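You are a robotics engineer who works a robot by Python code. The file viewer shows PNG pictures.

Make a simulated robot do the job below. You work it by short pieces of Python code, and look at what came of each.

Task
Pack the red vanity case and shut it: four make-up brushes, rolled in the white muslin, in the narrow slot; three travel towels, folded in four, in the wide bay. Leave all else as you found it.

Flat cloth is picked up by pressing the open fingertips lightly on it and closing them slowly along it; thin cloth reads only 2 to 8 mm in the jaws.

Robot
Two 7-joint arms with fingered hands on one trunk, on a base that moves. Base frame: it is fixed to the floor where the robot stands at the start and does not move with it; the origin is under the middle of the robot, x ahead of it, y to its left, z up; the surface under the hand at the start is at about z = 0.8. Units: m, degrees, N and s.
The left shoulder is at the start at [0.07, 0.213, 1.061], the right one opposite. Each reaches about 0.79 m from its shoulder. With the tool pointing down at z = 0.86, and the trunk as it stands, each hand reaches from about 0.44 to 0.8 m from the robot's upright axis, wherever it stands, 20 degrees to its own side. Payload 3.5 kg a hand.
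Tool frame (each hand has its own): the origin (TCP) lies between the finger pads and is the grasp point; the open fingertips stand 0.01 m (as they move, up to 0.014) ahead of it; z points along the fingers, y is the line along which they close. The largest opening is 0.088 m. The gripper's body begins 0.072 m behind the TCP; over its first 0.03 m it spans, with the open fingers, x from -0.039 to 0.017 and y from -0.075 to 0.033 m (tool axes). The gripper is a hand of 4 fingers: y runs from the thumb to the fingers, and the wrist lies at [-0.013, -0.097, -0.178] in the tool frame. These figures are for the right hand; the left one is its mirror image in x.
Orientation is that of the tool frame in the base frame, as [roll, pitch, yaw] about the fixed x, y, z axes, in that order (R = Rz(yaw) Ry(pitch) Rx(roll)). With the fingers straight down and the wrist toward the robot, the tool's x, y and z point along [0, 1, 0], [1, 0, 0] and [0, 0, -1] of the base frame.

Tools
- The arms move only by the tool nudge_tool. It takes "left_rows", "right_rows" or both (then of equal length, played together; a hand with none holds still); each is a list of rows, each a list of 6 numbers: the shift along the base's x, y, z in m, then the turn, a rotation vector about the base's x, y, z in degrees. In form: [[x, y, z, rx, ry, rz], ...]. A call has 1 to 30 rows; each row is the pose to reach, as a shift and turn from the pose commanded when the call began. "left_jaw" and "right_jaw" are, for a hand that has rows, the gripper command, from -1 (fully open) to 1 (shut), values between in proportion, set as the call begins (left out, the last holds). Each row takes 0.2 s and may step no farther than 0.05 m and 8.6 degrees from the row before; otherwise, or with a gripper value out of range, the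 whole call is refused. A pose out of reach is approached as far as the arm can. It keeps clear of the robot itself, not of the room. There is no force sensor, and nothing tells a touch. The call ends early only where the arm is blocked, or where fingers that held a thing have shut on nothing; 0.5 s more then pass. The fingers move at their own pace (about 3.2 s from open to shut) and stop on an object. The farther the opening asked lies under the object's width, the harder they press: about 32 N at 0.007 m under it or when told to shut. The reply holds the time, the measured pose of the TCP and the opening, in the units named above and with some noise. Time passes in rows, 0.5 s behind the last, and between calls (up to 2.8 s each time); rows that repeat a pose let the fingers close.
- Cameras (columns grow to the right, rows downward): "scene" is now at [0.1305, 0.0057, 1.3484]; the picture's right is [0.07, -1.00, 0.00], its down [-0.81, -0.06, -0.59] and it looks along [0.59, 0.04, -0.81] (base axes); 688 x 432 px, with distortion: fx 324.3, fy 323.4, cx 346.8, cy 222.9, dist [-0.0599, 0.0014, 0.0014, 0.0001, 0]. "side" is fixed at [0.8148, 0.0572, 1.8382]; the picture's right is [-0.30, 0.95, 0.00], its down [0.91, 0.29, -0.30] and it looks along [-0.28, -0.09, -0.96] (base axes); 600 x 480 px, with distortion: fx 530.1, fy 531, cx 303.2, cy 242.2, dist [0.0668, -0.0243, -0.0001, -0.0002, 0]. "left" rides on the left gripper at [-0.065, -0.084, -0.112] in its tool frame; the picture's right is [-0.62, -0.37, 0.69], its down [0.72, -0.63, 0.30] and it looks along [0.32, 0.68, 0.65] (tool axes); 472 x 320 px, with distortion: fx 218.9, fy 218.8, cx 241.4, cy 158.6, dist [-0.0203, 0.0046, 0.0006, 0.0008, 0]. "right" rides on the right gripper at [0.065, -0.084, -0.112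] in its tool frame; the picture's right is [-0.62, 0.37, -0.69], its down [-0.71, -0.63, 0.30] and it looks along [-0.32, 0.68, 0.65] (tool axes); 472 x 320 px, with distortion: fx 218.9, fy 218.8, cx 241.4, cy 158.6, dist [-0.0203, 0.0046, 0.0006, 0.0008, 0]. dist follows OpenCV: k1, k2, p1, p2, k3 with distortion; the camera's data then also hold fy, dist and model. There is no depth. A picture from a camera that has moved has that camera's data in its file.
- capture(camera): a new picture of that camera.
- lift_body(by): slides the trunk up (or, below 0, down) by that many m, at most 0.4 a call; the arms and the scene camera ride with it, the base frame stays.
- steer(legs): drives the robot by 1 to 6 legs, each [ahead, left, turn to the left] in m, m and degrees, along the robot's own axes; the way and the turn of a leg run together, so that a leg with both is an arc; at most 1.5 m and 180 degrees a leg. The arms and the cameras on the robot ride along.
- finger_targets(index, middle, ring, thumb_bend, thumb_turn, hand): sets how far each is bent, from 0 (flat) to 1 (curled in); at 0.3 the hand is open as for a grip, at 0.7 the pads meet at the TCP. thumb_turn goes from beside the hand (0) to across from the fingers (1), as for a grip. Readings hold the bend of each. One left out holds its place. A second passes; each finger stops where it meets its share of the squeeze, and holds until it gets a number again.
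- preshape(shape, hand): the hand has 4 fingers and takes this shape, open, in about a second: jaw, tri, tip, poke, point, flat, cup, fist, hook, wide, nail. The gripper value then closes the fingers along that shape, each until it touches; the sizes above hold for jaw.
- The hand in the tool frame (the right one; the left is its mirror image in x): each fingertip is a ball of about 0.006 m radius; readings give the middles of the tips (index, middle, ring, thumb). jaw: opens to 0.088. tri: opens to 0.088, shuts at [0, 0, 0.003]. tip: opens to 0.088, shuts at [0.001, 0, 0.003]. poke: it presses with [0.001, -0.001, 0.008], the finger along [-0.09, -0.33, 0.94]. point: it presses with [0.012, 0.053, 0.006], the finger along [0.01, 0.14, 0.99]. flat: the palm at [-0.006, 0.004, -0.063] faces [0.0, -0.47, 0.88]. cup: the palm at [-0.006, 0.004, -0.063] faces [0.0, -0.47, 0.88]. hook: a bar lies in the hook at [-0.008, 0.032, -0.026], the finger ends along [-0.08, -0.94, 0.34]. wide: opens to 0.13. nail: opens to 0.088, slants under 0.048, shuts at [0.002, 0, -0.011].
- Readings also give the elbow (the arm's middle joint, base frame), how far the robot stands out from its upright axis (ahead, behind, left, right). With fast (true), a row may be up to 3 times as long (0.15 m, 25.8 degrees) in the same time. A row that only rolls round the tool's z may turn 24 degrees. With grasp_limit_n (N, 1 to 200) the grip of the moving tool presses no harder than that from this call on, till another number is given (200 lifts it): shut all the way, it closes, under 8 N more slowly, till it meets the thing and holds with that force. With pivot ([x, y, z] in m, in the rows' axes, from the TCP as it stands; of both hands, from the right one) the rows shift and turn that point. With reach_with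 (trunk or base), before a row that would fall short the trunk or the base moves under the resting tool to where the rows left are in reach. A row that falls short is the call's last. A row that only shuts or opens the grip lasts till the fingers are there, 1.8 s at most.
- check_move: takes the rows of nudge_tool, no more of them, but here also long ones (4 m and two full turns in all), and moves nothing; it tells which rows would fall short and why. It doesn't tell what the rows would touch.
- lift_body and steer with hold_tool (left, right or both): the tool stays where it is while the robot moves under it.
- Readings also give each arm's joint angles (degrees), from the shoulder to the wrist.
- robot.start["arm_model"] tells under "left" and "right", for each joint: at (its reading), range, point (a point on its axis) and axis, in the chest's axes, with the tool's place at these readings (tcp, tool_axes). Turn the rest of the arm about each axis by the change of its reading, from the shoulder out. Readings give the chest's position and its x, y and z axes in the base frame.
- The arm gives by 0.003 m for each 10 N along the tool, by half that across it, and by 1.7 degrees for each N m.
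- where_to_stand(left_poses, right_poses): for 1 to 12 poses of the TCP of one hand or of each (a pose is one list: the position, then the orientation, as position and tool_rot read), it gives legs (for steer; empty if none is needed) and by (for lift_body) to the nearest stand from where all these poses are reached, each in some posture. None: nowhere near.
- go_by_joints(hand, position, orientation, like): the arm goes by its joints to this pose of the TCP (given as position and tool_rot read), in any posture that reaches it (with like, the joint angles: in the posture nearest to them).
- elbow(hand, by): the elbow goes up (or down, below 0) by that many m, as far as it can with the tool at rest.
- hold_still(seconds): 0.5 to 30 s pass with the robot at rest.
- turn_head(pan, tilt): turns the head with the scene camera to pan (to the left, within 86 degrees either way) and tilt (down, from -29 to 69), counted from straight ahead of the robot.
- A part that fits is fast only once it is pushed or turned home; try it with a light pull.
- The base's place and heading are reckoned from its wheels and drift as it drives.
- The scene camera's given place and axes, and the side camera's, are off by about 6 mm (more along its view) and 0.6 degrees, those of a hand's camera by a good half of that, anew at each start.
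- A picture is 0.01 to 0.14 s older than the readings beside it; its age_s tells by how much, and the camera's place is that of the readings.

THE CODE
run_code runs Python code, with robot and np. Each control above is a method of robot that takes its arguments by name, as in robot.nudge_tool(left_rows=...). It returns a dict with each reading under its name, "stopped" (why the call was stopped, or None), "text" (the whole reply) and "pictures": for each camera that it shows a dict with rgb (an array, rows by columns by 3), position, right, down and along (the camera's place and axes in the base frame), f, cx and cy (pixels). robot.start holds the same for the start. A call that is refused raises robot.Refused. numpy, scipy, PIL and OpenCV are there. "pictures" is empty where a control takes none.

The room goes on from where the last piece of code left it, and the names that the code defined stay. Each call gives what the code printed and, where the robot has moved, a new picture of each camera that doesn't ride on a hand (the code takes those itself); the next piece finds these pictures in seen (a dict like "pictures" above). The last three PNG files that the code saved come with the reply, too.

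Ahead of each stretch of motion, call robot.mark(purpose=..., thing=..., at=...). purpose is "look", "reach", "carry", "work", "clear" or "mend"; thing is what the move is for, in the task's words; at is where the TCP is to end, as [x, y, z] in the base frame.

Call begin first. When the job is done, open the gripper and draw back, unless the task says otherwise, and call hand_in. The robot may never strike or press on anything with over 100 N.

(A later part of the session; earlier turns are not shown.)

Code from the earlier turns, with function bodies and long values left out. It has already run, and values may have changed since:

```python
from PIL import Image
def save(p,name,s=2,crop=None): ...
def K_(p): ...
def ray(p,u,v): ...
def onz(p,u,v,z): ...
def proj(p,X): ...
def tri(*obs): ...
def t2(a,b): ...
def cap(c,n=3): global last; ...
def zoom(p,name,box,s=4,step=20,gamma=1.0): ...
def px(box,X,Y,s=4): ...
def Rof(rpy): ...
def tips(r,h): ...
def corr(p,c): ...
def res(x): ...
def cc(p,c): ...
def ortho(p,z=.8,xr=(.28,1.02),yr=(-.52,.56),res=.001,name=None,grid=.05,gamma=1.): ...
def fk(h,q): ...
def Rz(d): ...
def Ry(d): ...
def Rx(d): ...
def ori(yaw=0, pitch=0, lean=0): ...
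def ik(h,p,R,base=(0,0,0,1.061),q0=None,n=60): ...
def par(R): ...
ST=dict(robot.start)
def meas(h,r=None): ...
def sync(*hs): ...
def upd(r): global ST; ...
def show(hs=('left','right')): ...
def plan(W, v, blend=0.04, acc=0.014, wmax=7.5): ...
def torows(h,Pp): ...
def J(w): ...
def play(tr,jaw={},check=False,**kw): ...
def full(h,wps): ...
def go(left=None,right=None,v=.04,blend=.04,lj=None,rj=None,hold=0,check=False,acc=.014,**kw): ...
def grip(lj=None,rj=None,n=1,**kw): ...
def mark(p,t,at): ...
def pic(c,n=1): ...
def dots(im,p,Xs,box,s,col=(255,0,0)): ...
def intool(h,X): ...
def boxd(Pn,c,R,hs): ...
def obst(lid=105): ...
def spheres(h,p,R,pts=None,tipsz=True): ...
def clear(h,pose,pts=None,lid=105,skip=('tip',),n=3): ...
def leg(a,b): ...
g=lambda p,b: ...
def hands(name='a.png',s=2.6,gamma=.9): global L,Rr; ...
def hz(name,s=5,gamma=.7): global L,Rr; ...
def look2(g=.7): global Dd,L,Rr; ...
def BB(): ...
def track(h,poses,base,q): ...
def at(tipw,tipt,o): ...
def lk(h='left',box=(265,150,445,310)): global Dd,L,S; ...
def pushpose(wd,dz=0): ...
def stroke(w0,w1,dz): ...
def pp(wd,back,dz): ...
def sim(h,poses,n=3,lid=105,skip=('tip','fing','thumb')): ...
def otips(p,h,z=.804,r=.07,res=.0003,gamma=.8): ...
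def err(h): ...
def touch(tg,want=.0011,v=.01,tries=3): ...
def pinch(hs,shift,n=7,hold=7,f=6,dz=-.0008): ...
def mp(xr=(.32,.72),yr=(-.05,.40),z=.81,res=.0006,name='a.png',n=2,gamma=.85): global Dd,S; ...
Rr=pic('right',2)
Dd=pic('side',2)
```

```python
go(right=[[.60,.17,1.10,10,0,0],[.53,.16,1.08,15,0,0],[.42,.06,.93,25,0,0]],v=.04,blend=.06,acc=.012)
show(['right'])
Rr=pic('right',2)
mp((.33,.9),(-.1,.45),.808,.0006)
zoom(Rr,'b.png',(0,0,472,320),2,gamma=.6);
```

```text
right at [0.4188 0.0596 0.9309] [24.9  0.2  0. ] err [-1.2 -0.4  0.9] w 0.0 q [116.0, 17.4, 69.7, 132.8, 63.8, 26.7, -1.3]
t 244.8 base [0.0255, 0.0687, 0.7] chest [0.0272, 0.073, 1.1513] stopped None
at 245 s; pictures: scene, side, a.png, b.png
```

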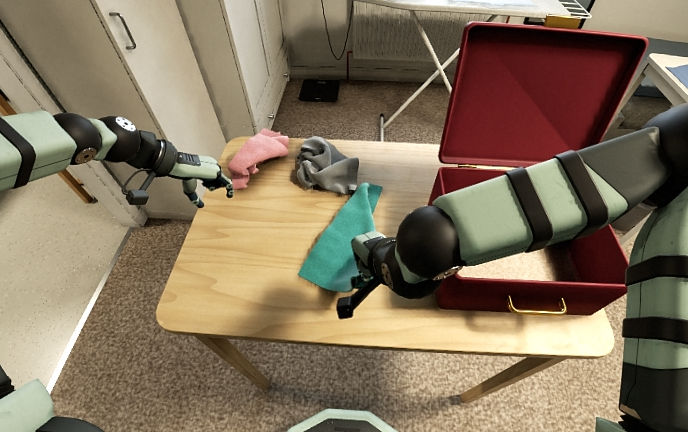

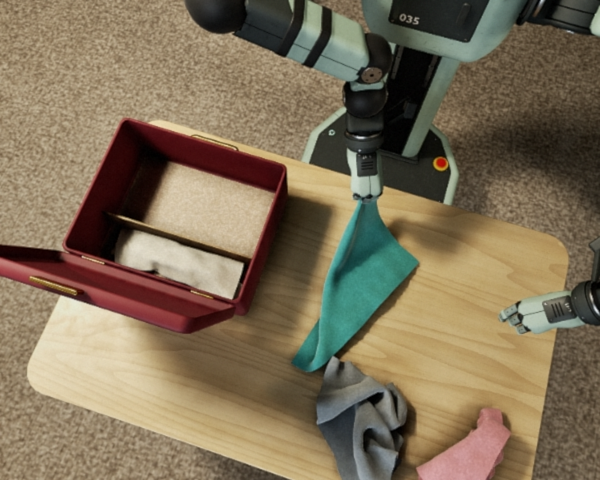

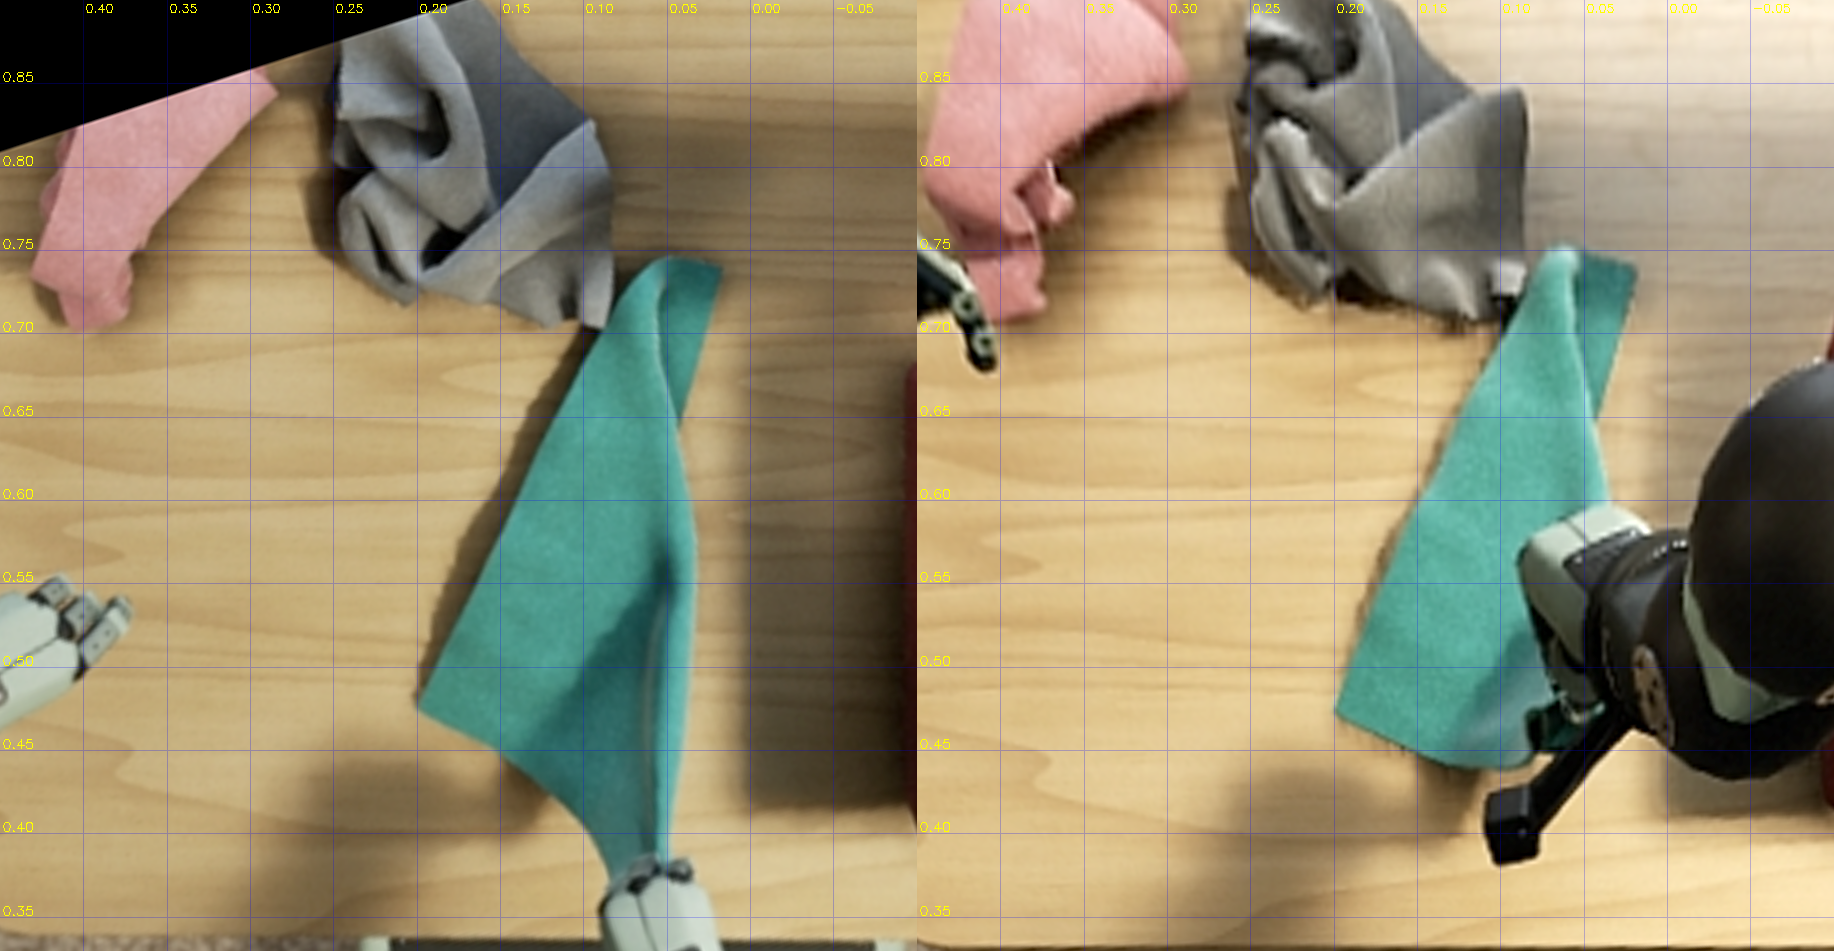

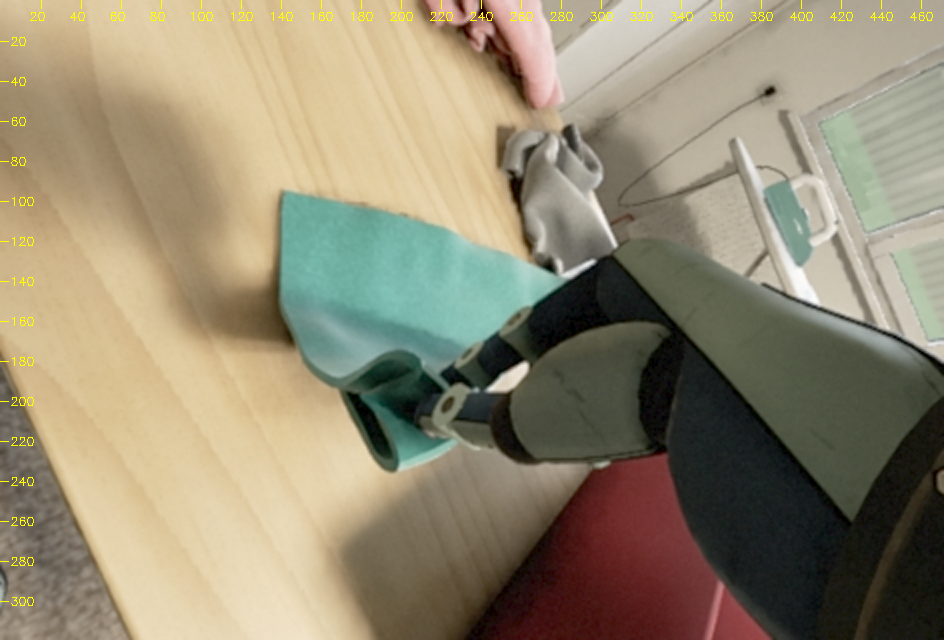

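```python
print([(j['range']) for j in robot.start['arm_model']['left']['joints']] if 'joints' in robot.start['arm_model']['left'] else robot.start['arm_model']['left'])
go(left=[[.49,.21,.90,-100,0,0],[.47,.16,.835,-110,0,0],[.47,.16,.813,-110,0,0]],check=True)
sim('left',[[.49,.21,.90,-100,0,0],[.47,.16,.813,-110,0,0],[.45,.25,1.15,-80,0,0],[.40,.25,1.15,-80,0,0],[.6,.25,.9,-80,0,0],[.40,.25,.83,-80,0,0]])
sim('right',[[.45,.08,1.15,80,0,0],[.40,.08,1.15,80,0,0],[.6,.08,.9,80,0,0],[.40,.08,.83,80,0,0]])
```

```text
{'at': [161.78, -12.42, -44.66, 119.54, -43.31, -13.35, -9.1], 'range': [[-66.0, 170.0], [-23.0, 147.0], [-147.0, 147.0], [2.0, 144.0], [-84.0, 84.0], [-115.0, 115.0], [-172.0, 172.0]], 'point': [[0.0669, 0.145, 0.0004], [0.0669, 0.2125, 0.0004], [0.0937, 0.1935, 0.0826], [0.1772, 0.1688, 0.2722], [0.3014, 0.3291, 0.1783], [0.3575, 0.3317, 0.1326], [0.3911, 0.3316, 0.0891]], 'axis': [[0.0, -1.0, -0.0003], [-0.9508, -0.0001, 0.3099], [-0.3027, 0.2153, -0.9285], [-0.6209, 0.6945, 0.3635], [0.6199, 0.1512, 0.77], [0.1227, -0.9879, 0.0952], [-0.611, 0.0004, 0.7916]], 'slides': [False, False, False, False, False, False, False], 'tcp': [0.4564, 0.3191, -0.0441], 'tool_axes': [[0.0025, 1.0, 0.0014], [0.9999, -0.0025, 0.0115], [0.0115, 0.0014, -0.9999]]}
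11 rows; every row is in reach
left fingertips at the last pose, as now bent (base frame): [[0.46, 0.133, 0.81], [0.477, 0.161, 0.853], [0.491, 0.159, 0.859], [0.48, 0.187, 0.81]]
left [0.49, 0.21, 0.9, -100.0, 0.0, 0.0] e 0.0 [123, 28, 25, 97, 1, -41, -106] elb [0.33 0.41 1.27] (0.138, 'table', 'thumb2')
left [0.47, 0.16, 0.813, -110.0, 0.0, 0.0] e 0.0 [109, 18, 27, 91, -3, -36, -113] elb [0.37 0.37 1.22] (0.051, 'table', 'thumb2')
left [0.45, 0.25, 1.15, -80.0, 0.0, 0.0] e 0.0002 [164, 40, 26, 106, 16, -57, -81] elb [0.18 0.46 1.37] (0.118, 'table', 'thumb2')
left [0.4, 0.25, 1.15, -80.0, 0.0, 0.0] e 0.0 [168, 51, 36, 116, 34, -54, -84] elb [0.15 0.5  1.34] (0.364, 'table', 'upper')
left [0.6, 0.25, 0.9, -80.0, 0.0, 0.0] e 0.0001 [111, 29, 36, 71, 9, -46, -99] elb [0.35 0.41 1.22] (0.138, 'table', 'thumb2')
left [0.4, 0.25, 0.83, -80.0, 0.0, 0.0] e 0.0001 [120, 50, 23, 121, 10, -11, -110] elb [0.28 0.5  1.23] (0.068, 'table', 'thumb2')
right [0.45, 0.08, 1.15, 80.0, 0.0, 0.0] e 0.0001 [130, 28, 84, 100, 52, -35, -74] elb [ 0.31 -0.26  1.33] (0.146, 'front', 'thumb2')
right [0.4, 0.08, 1.15, 80.0, 0.0, 0.0] e 0.0002 [131, 32, 88, 112, 52, -32, -65] elb [ 0.3  -0.27  1.33] (0.283, 'front', 'thumb2')
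right [0.6, 0.08, 0.9, 80.0, 0.0, 0.0] e 0.0001 [99, 14, 65, 65, 34, -30, -101] elb [ 0.39 -0.18  1.19] (0.099, 'lwall', 'flange')
right [0.4, 0.08, 0.83, 80.0, 0.0, 0.0] e 0.0001 [92, 30, 65, 117, 31, 10, -91] elb [ 0.37 -0.27  1.15] (0.057, 'front', 'wrist')
at 245 s; pictures: scene, side
```

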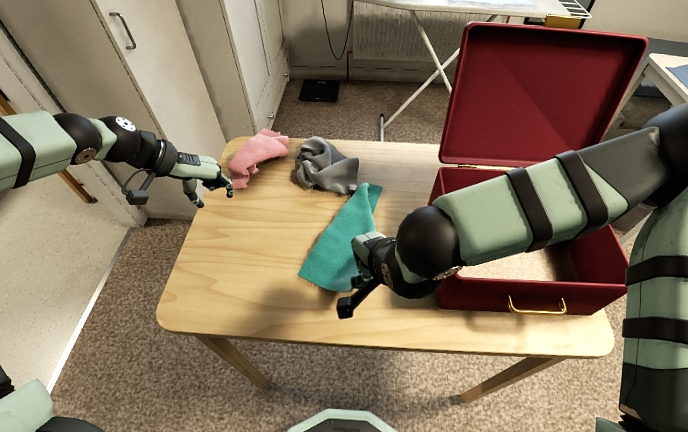

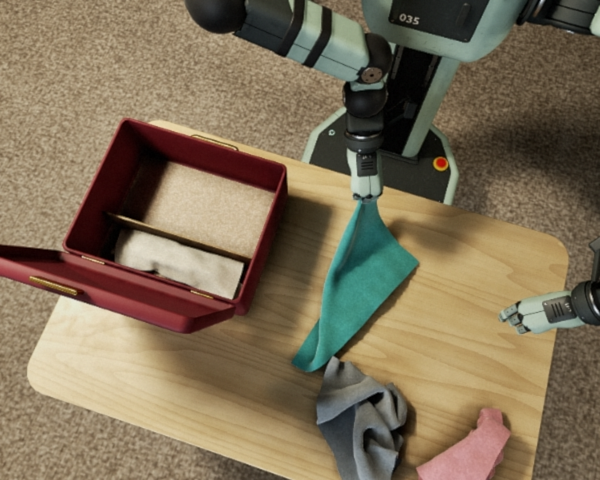

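```python
mark('reach','teal travel towel',[.47,.16,.814])
go(left=[[.485,.19,.89,-103,0,0],[.47,.16,.84,-110,0,0]],v=.045,blend=.04,lj=J(.038))
show(['left'])
L=pic('left',2)
Image.fromarray(np.concatenate([zoom(L,None,(120,60,400,300),3.5,gamma=.7),otips(L,'left',.805,.084,.0002)[:840]],1)).save('a.png')
```

```text
left at [0.4703 0.1604 0.8402] [-109.9   -0.2   -0.2] err [0.3 0.4 0.2] w 0.0387 q [113.3, 19.5, 27.3, 94.5, -1.8, -37.5, -111.0]
t 248.0 base [0.0255, 0.0687, 0.7] chest [0.0274, 0.0722, 1.1508] stopped None
at 248 s; pictures: scene, side, a.png
```

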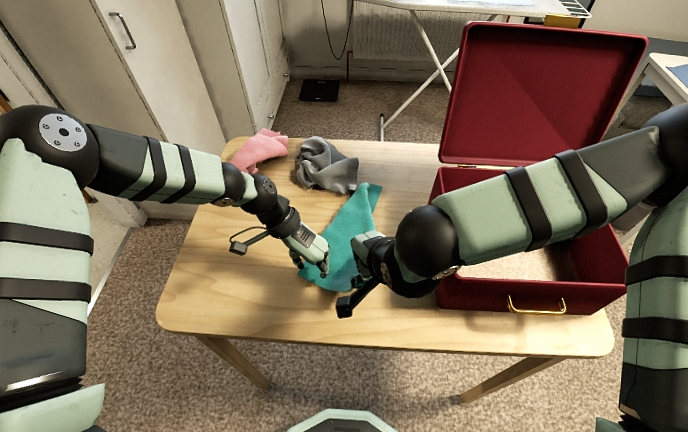

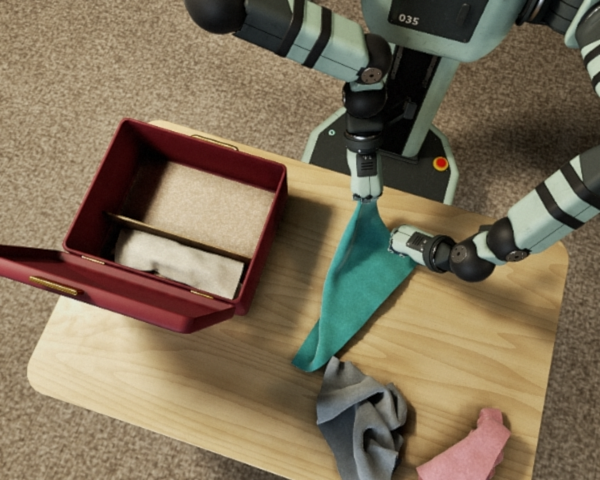

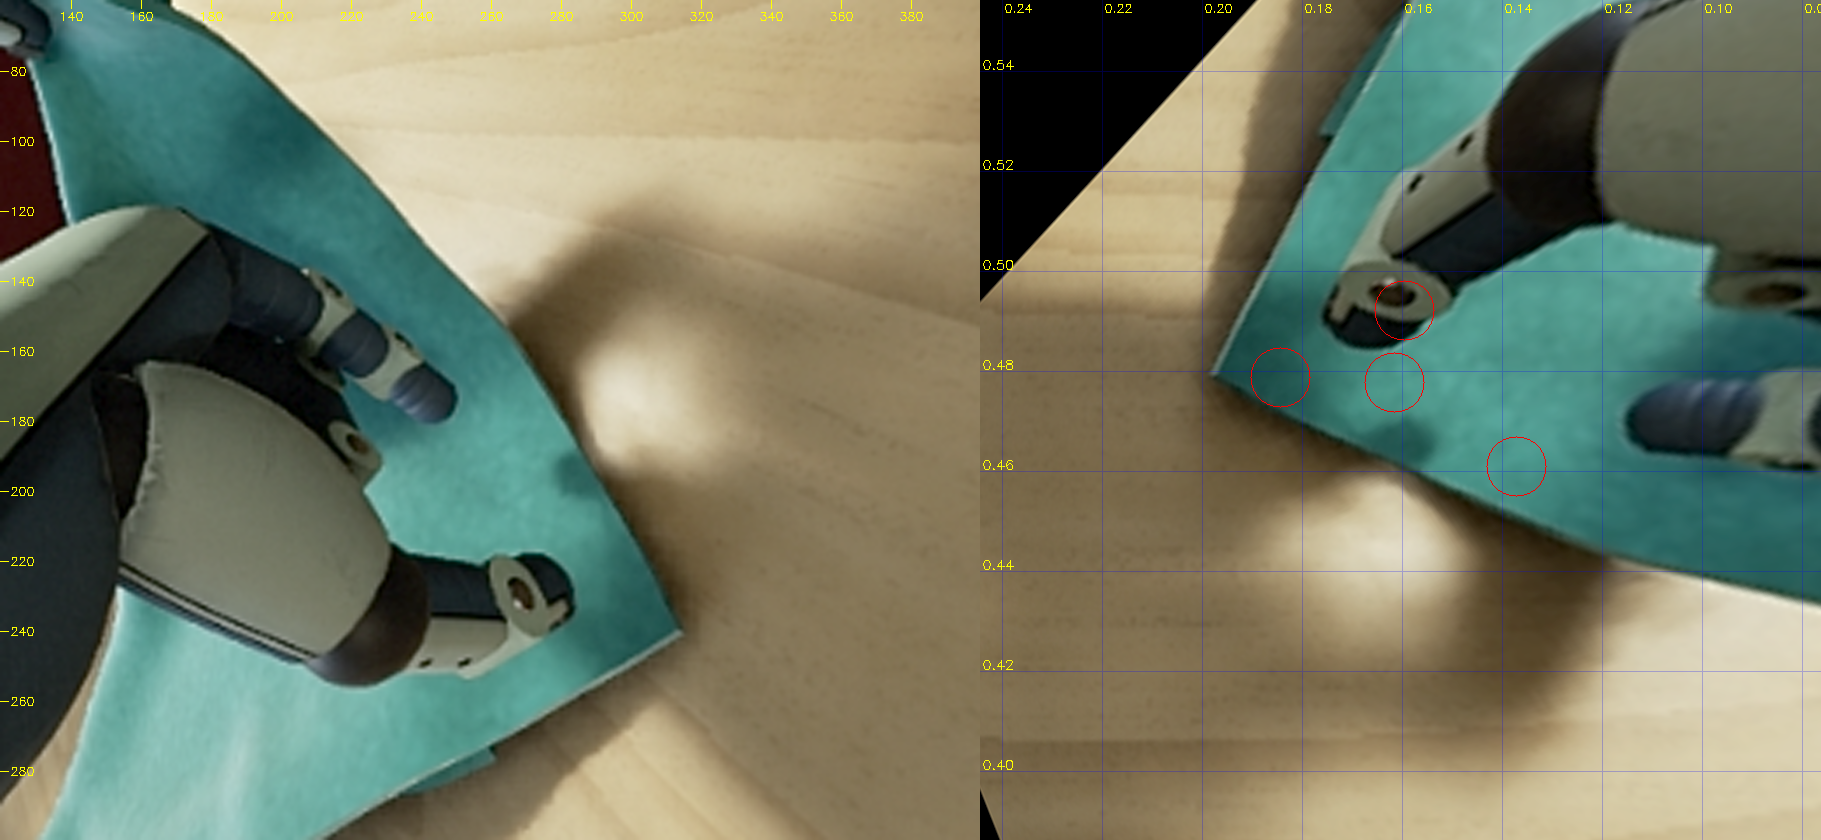

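```python
touch({'left':[.474,.161,.8145,-112,0,0]},v=.012)
pinch(['left'],0.0,n=4,hold=2,f=7)
show(['left']);print(tips(ST,'left'))
L=pic('left',2)
zoom(L,'a.png',(120,60,400,300),3.5,gamma=.7);
```

```text
{'left': (np.float64(0.8153), np.float64(0.8))}
left at [0.4747 0.1609 0.8157] [-1.12e+02 -2.00e-01 -1.00e-01] err [ 0.7 -0.1  2. ] w 0.0 q [109.1, 17.7, 26.5, 90.1, -3.3, -38.5, -113.4]
t 252.4 base [0.0255, 0.0687, 0.7] chest [0.0273, 0.072, 1.1508] stopped None
[[0.46908731 0.1579738  0.81122395]
 [0.48115263 0.16009373 0.86428357]
 [0.49515952 0.15736581 0.86934967]
 [0.47638977 0.16937085 0.81197315]]
at 252 s; pictures: scene, side, a.png
```

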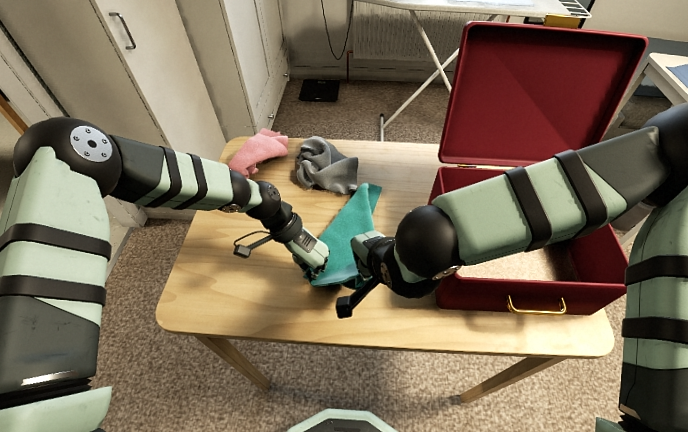

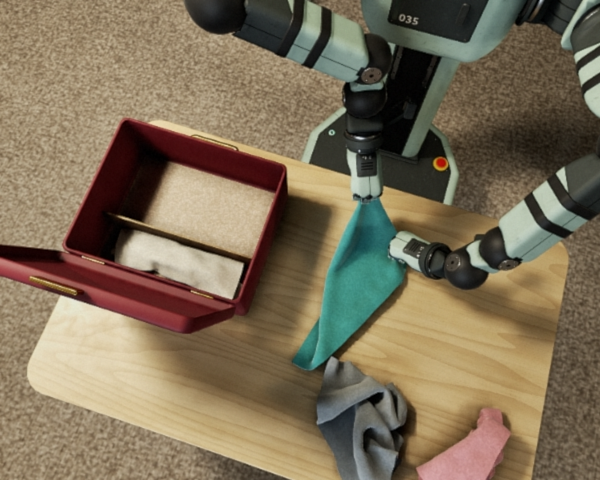

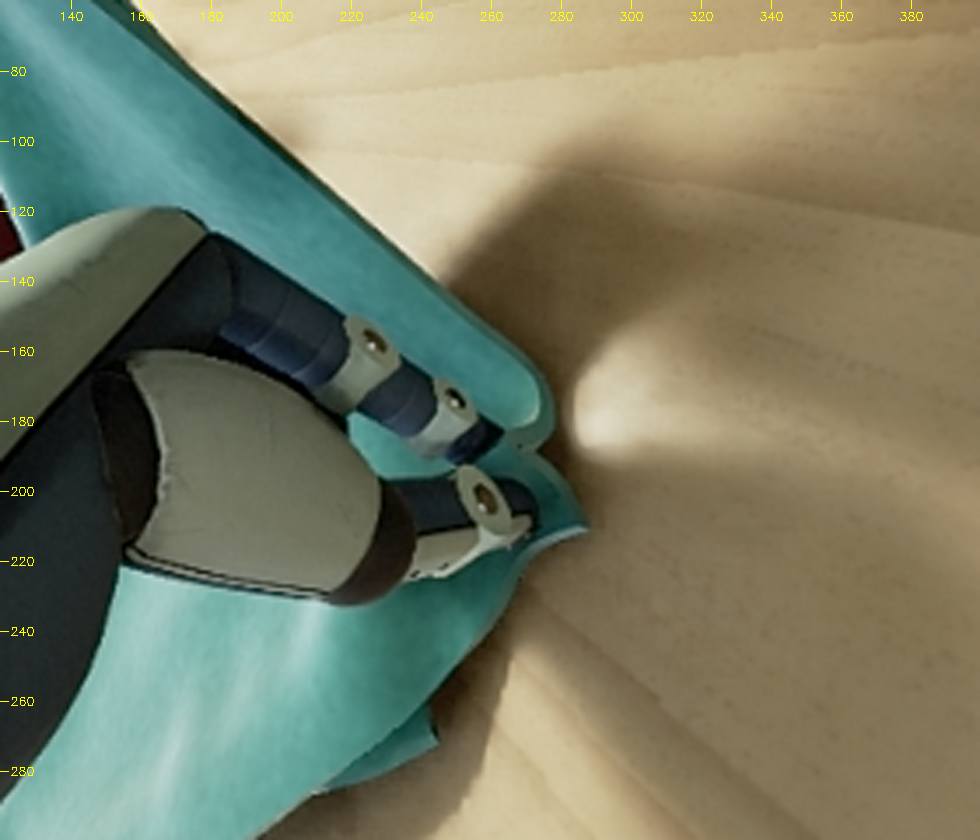

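```python
mark('work','teal travel towel',[.42,.16,1.17])
go(left=[[.465,.19,.90,-105,0,0],[.45,.235,1.03,-92,0,0],[.43,.245,1.17,-85,0,0]],
   right=[[.425,.05,.96,45,0,0],[.435,.075,1.05,75,0,0],[.43,.08,1.17,85,0,0]],v=.04,blend=.05,acc=.012)
show(['left','right'])
hands('a.png')
S=pic('scene',2);Dd=pic('side',2)
Image.fromarray(np.concatenate([zoom(S,None,(200,0,480,330),2.6,gamma=.7)[:850],zoom(Dd,None,(280,100,520,340),3.55,gamma=.7)[:850]],1)).save('b.png')
```

```text
left at [0.4303 0.2452 1.1695] [-85.   -0.2  -0.2] err [ 0.3  0.2 -0.5] w 0.0 q [167.5, 40.1, 28.0, 106.7, 16.5, -62.0, -81.7]
right at [0.4295 0.0802 1.1708] [85.   0.1 -0. ] err [-0.5  0.2  0.8] w 0.0 q [133.8, 28.9, 83.7, 100.5, 51.1, -41.4, -75.7]
t 256.4 base [0.0255, 0.0687, 0.7] chest [0.0267, 0.0725, 1.1505] stopped None
at 259 s; pictures: scene, side, a.png, b.png
```

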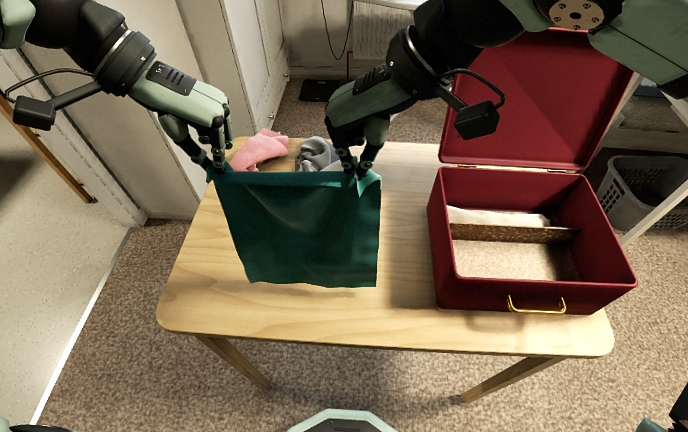

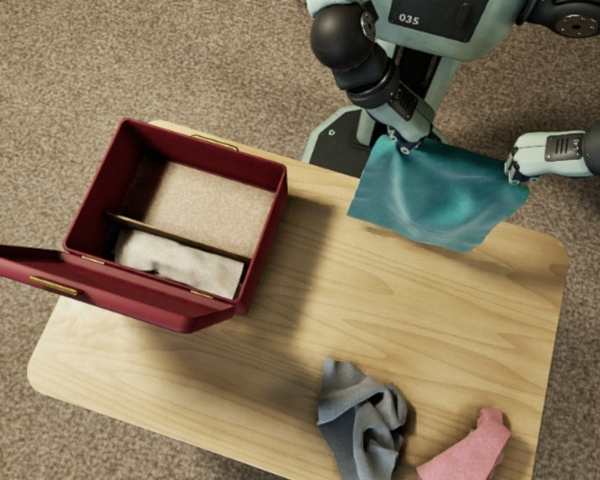

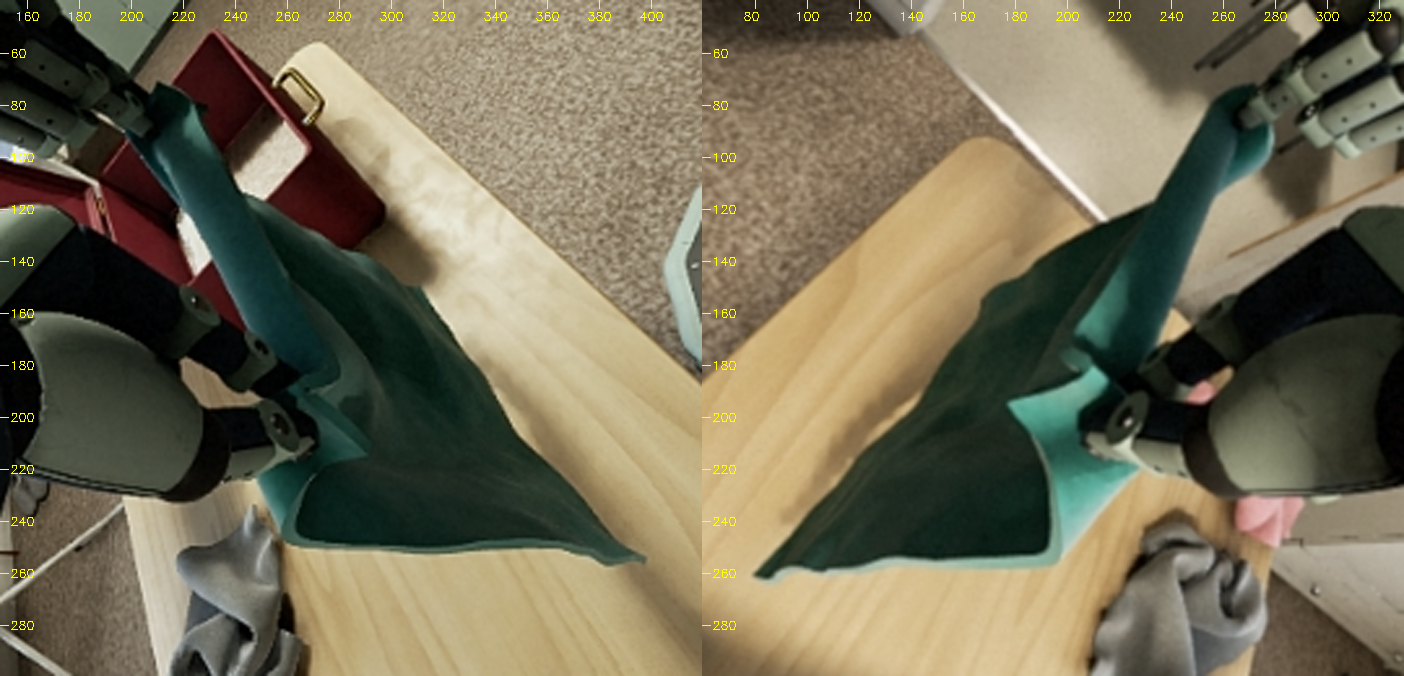

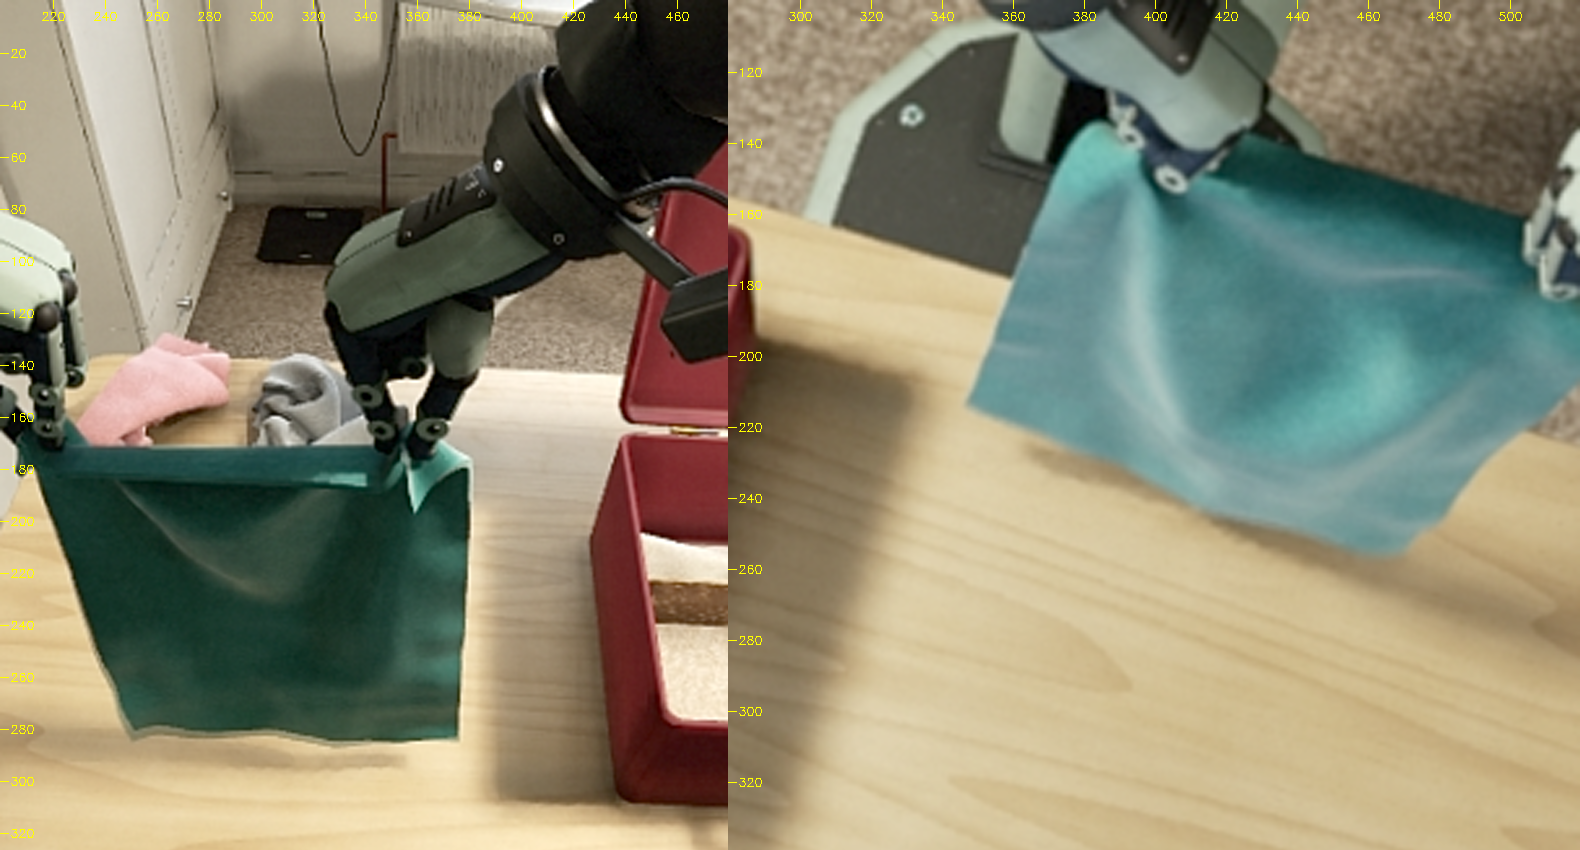

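```python
a,_=tri((Dd,347,213),(S,375.5,284));b,_=tri((Dd,469,255),(S,250,284));print(a,b,np.linalg.norm(a-b))
print(tri((L,397,255),(S,250,284)),tri((Rr,81,261),(S,375.5,284)))
print(tri((Rr,178,195),(S,359,196)))
print(tips(ST,'left'),tips(ST,'right'))
```

```text
[0.4367 0.0351 0.8553] [0.4356 0.2902 0.8214] 0.2573449630359996
(array([0.4325, 0.2856, 0.8335]), [0.0027, 0.0027]) (array([0.4314, 0.0347, 0.8657]), [0.0005, 0.0005])
(array([0.4103, 0.0741, 1.1436]), [0.0002, 0.0002])
[[0.42604138 0.23979468 1.16563391]
 [0.43649983 0.24741843 1.21807253]
 [0.45091006 0.25161124 1.22401102]
 [0.42902722 0.2539138  1.16707106]] [[0.42692154 0.0874439  1.16598779]
 [0.43531039 0.07777074 1.22030342]
 [0.4506214  0.07493389 1.22510603]
 [0.42463562 0.07278949 1.16721362]]
at 259 s; pictures: none, as the robot has not moved
```

```python
go(left=[[.45,.245,1.14,-85,0,0],[.50,.245,1.095,-85,0,0],[.615,.245,.985,-85,0,0]],
   right=[[.45,.08,1.117,85,0,0],[.50,.08,1.07,85,0,0],[.615,.08,.96,85,0,0]],v=.03,blend=.03,acc=.01)
show(['left','right'])
mp((.36,.72),(-.02,.35),.805,.0004)
```

```text
left at [0.6142 0.2443 0.9844] [-84.9  -0.1  -0.3] err [-0.8 -0.7 -0.6] w 0.0 q [119.8, 24.2, 29.8, 66.0, 0.8, -58.8, -90.5]
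right at [0.6146 0.081  0.9603] [85.  -0.2 -0.1] err [-0.4  1.   0.3] w 0.0 q [106.6, 10.0, 60.9, 58.5, 34.0, -43.3, -101.6]
t 262.9 base [0.0255, 0.0687, 0.7] chest [0.0284, 0.0725, 1.1513] stopped None
at 263 s; pictures: scene, side, a.png
```

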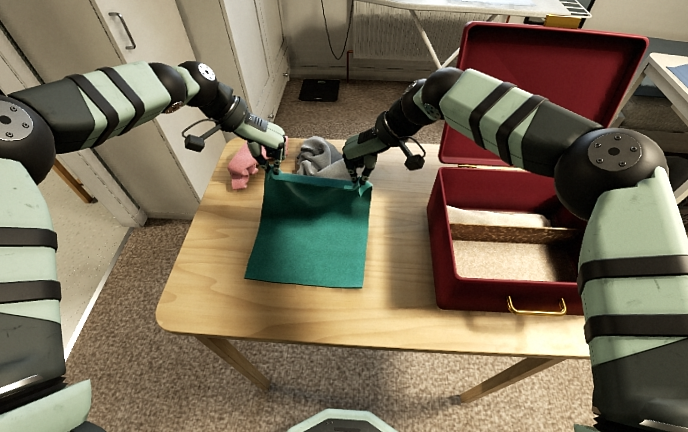

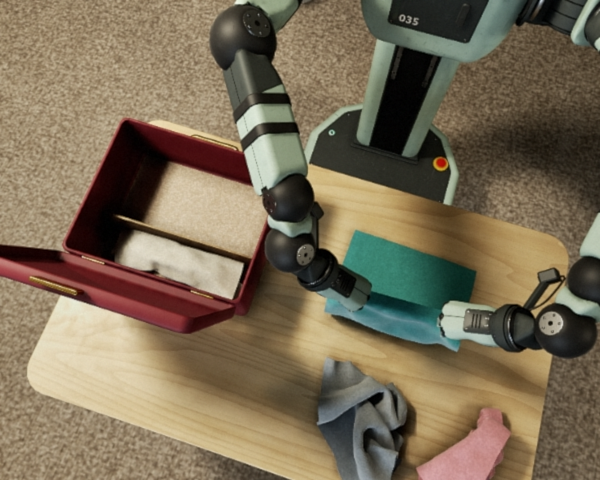

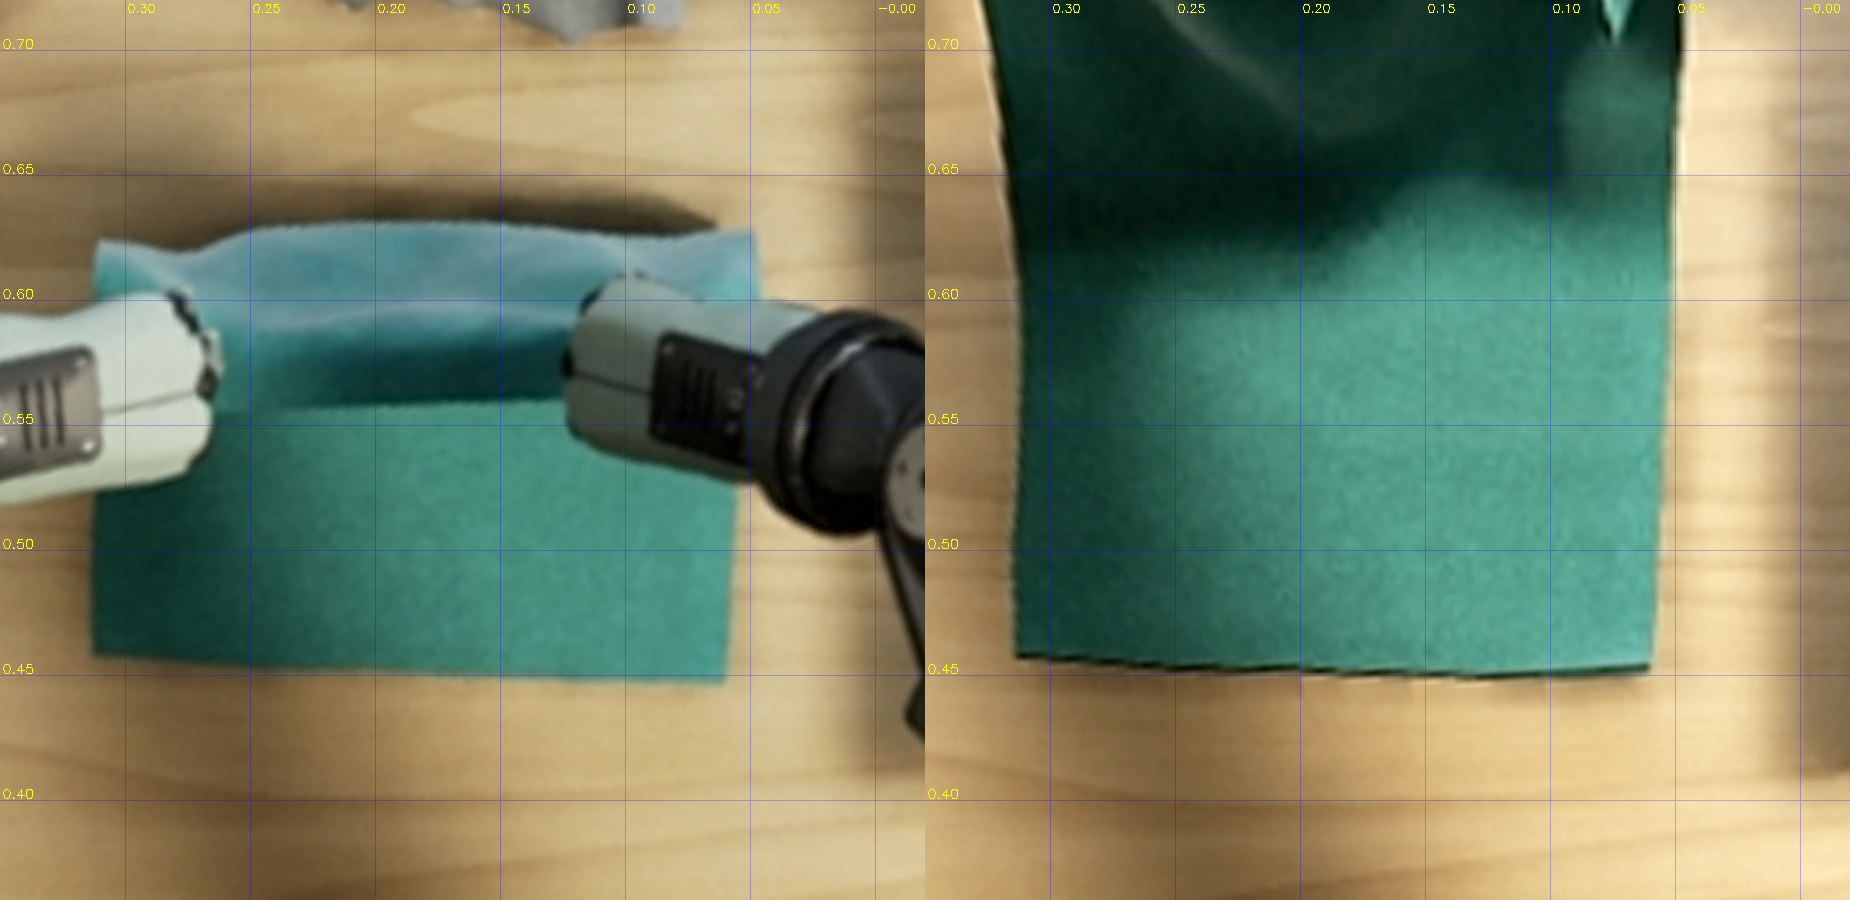

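```python
mark('work','teal travel towel',[.471,.187,.823])
go(left=[[.55,.258,.945,-87,0,0],[.49,.267,.865,-90,0,0],[.471,.268,.824,-90,0,0]],
   right=[[.55,.094,.93,86,0,0],[.49,.104,.86,87,0,0],[.469,.106,.823,87,0,0]],v=.028,blend=.03,acc=.008)
show(['left','right'])
mp((.36,.72),(-.02,.35),.808,.0004)
hands('b.png')
```

```text
left at [0.4701 0.2681 0.8234] [-90.   -0.2  -0.1] err [-0.9  0.1 -0.6] w 0.0 q [117.2, 35.5, 17.1, 100.3, -3.8, -30.2, -109.6]
right at [0.4686 0.1057 0.823 ] [87.   0.  -0.1] err [-0.4 -0.3  0. ] w 0.0 q [93.7, 21.2, 63.7, 96.6, 28.3, -7.4, -99.2]
t 266.5 base [0.0255, 0.0687, 0.7] chest [0.0277, 0.0725, 1.1484] stopped None
at 267 s; pictures: scene, side, a.png, b.png
```

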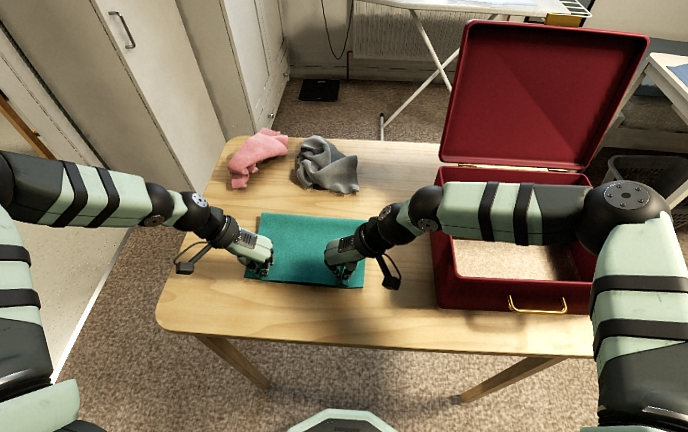

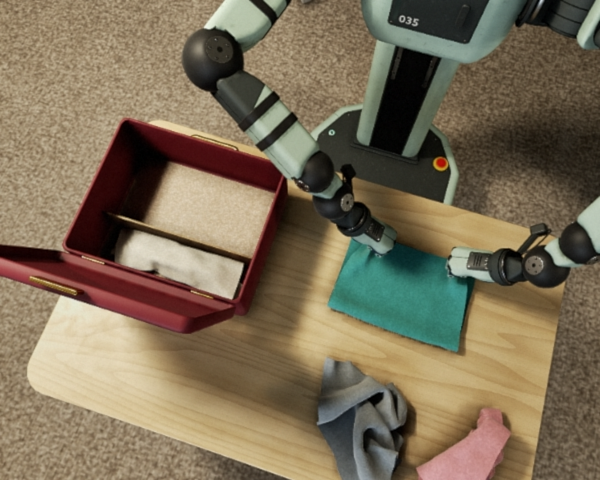

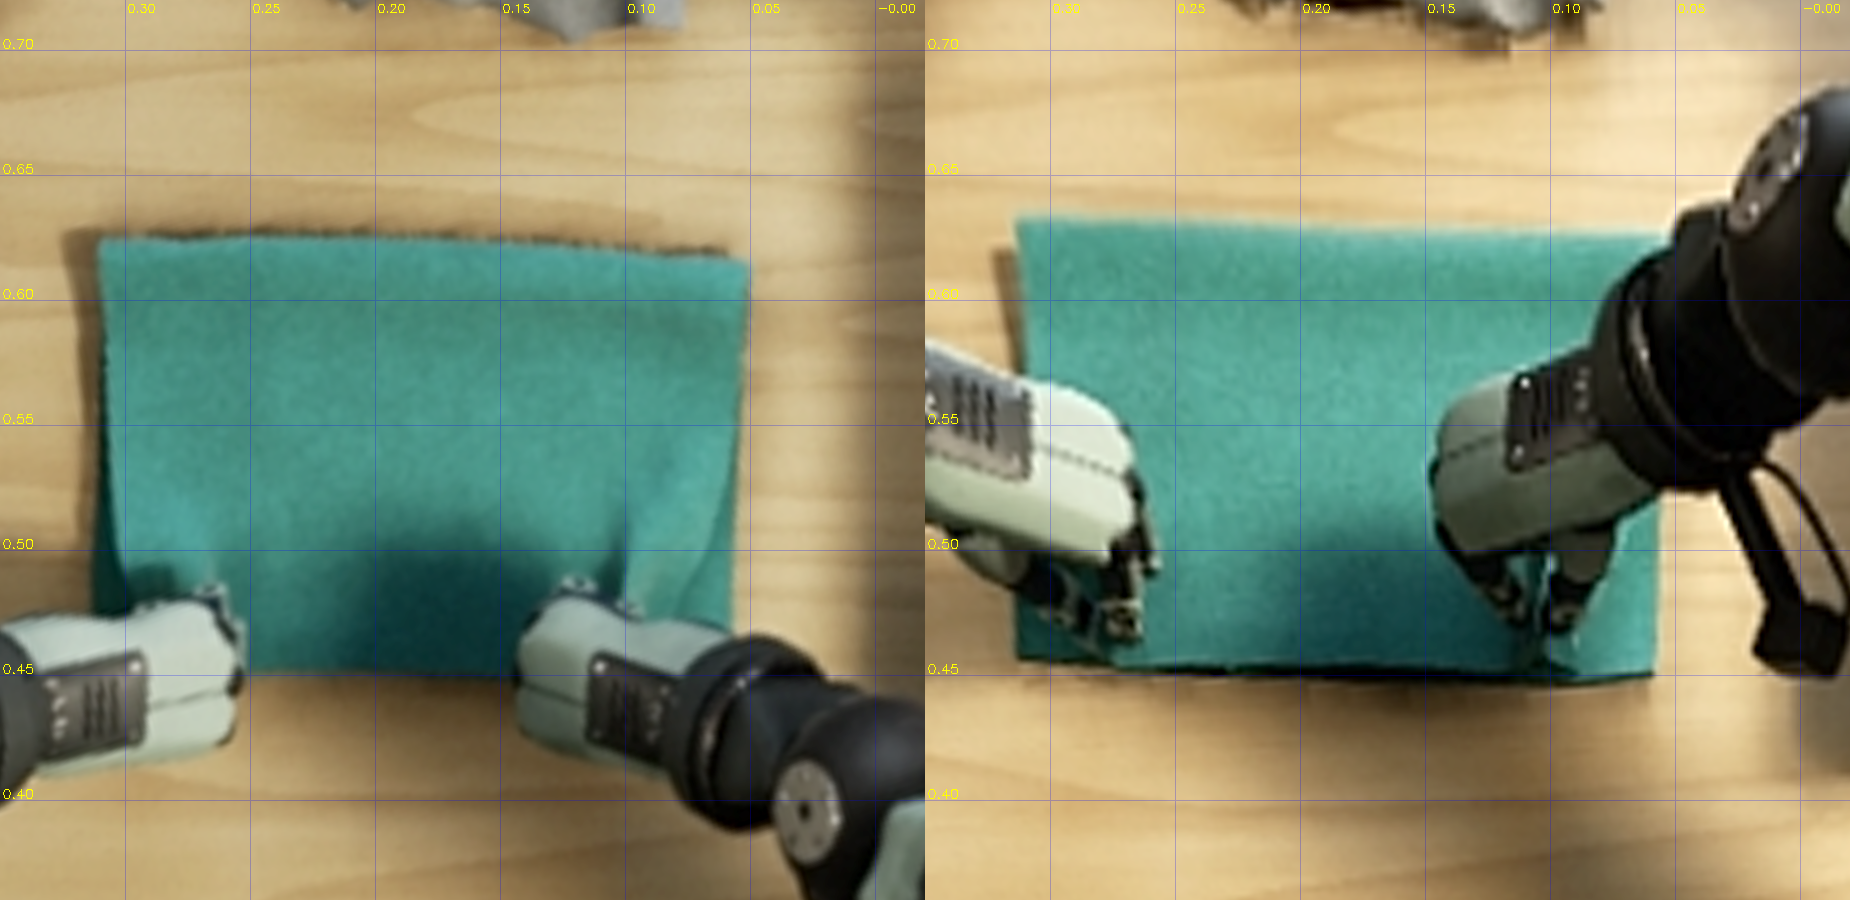

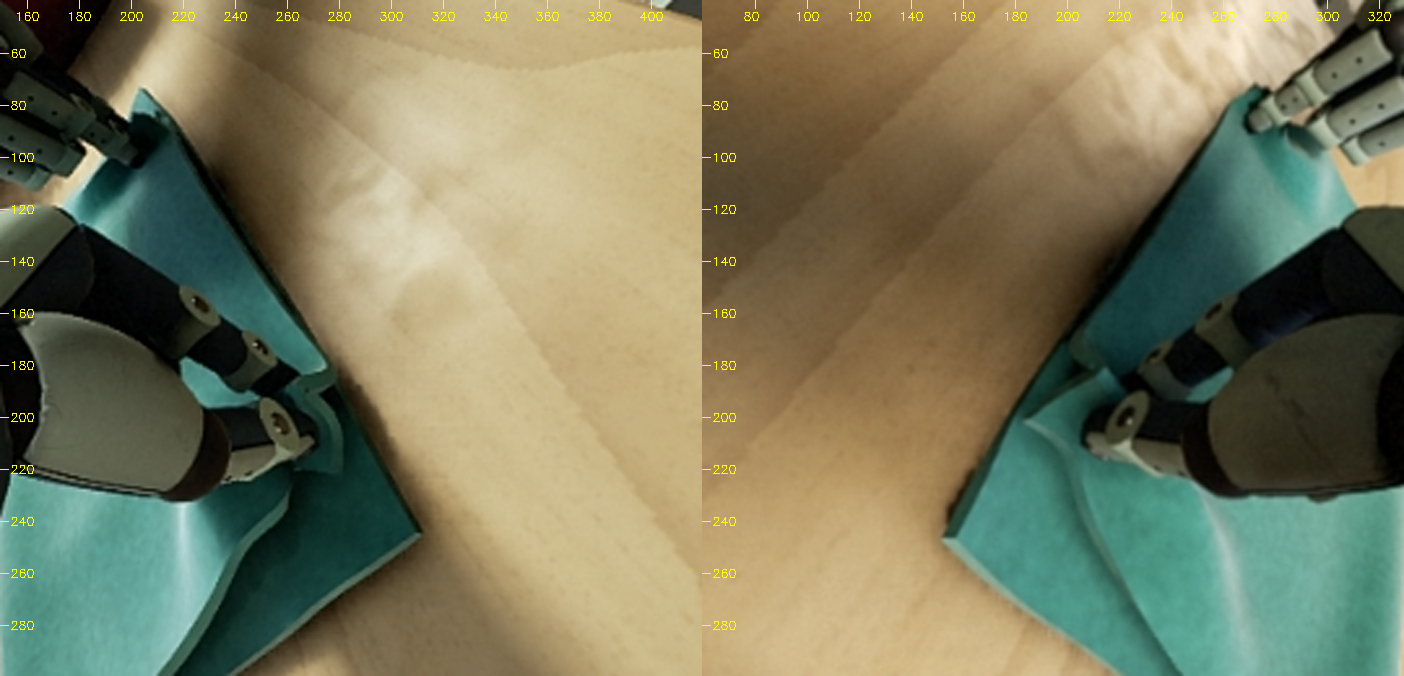

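```python
mark('clear','teal travel towel',[.538,.17,.87])
go(left=[[.471,.283,.826,-90,0,0]],right=[[.469,.091,.825,87,0,0]],v=.004,lj=J(.05),rj=J(.06))
go(left=[[.472,.29,.88,-90,0,0],[.52,.40,.95,-60,0,0]],right=[[.47,.09,.875,87,0,0],[.53,.15,.88,88,0,0]],v=.04,blend=.03)
show(['left','right'])
mp((.36,.72),(-.02,.35),.808,.0004)
Rr=pic('right',2);L=pic('left',2)
Image.fromarray(np.concatenate([zoom(L,None,(0,0,472,320),2,gamma=.7),zoom(Rr,None,(0,0,472,320),2,gamma=.7)],1)).save('b.png')
```

```text
left at [0.5197 0.4004 0.9492] [-60.2   0.1  -0.2] err [-0.3  0.4 -0.8] w 0.0489 q [142.4, 49.6, 8.5, 95.5, 8.3, -38.4, -94.3]
right at [0.5295 0.1502 0.8807] [88.1  0.1  0.1] err [-0.5  0.2  0.7] w 0.0606 q [98.6, 9.7, 66.3, 77.3, 32.3, -22.1, -97.8]
t 271.1 base [0.0255, 0.0687, 0.7] chest [0.0277, 0.0734, 1.1511] stopped None
at 271 s; pictures: scene, side, a.png, b.png
```

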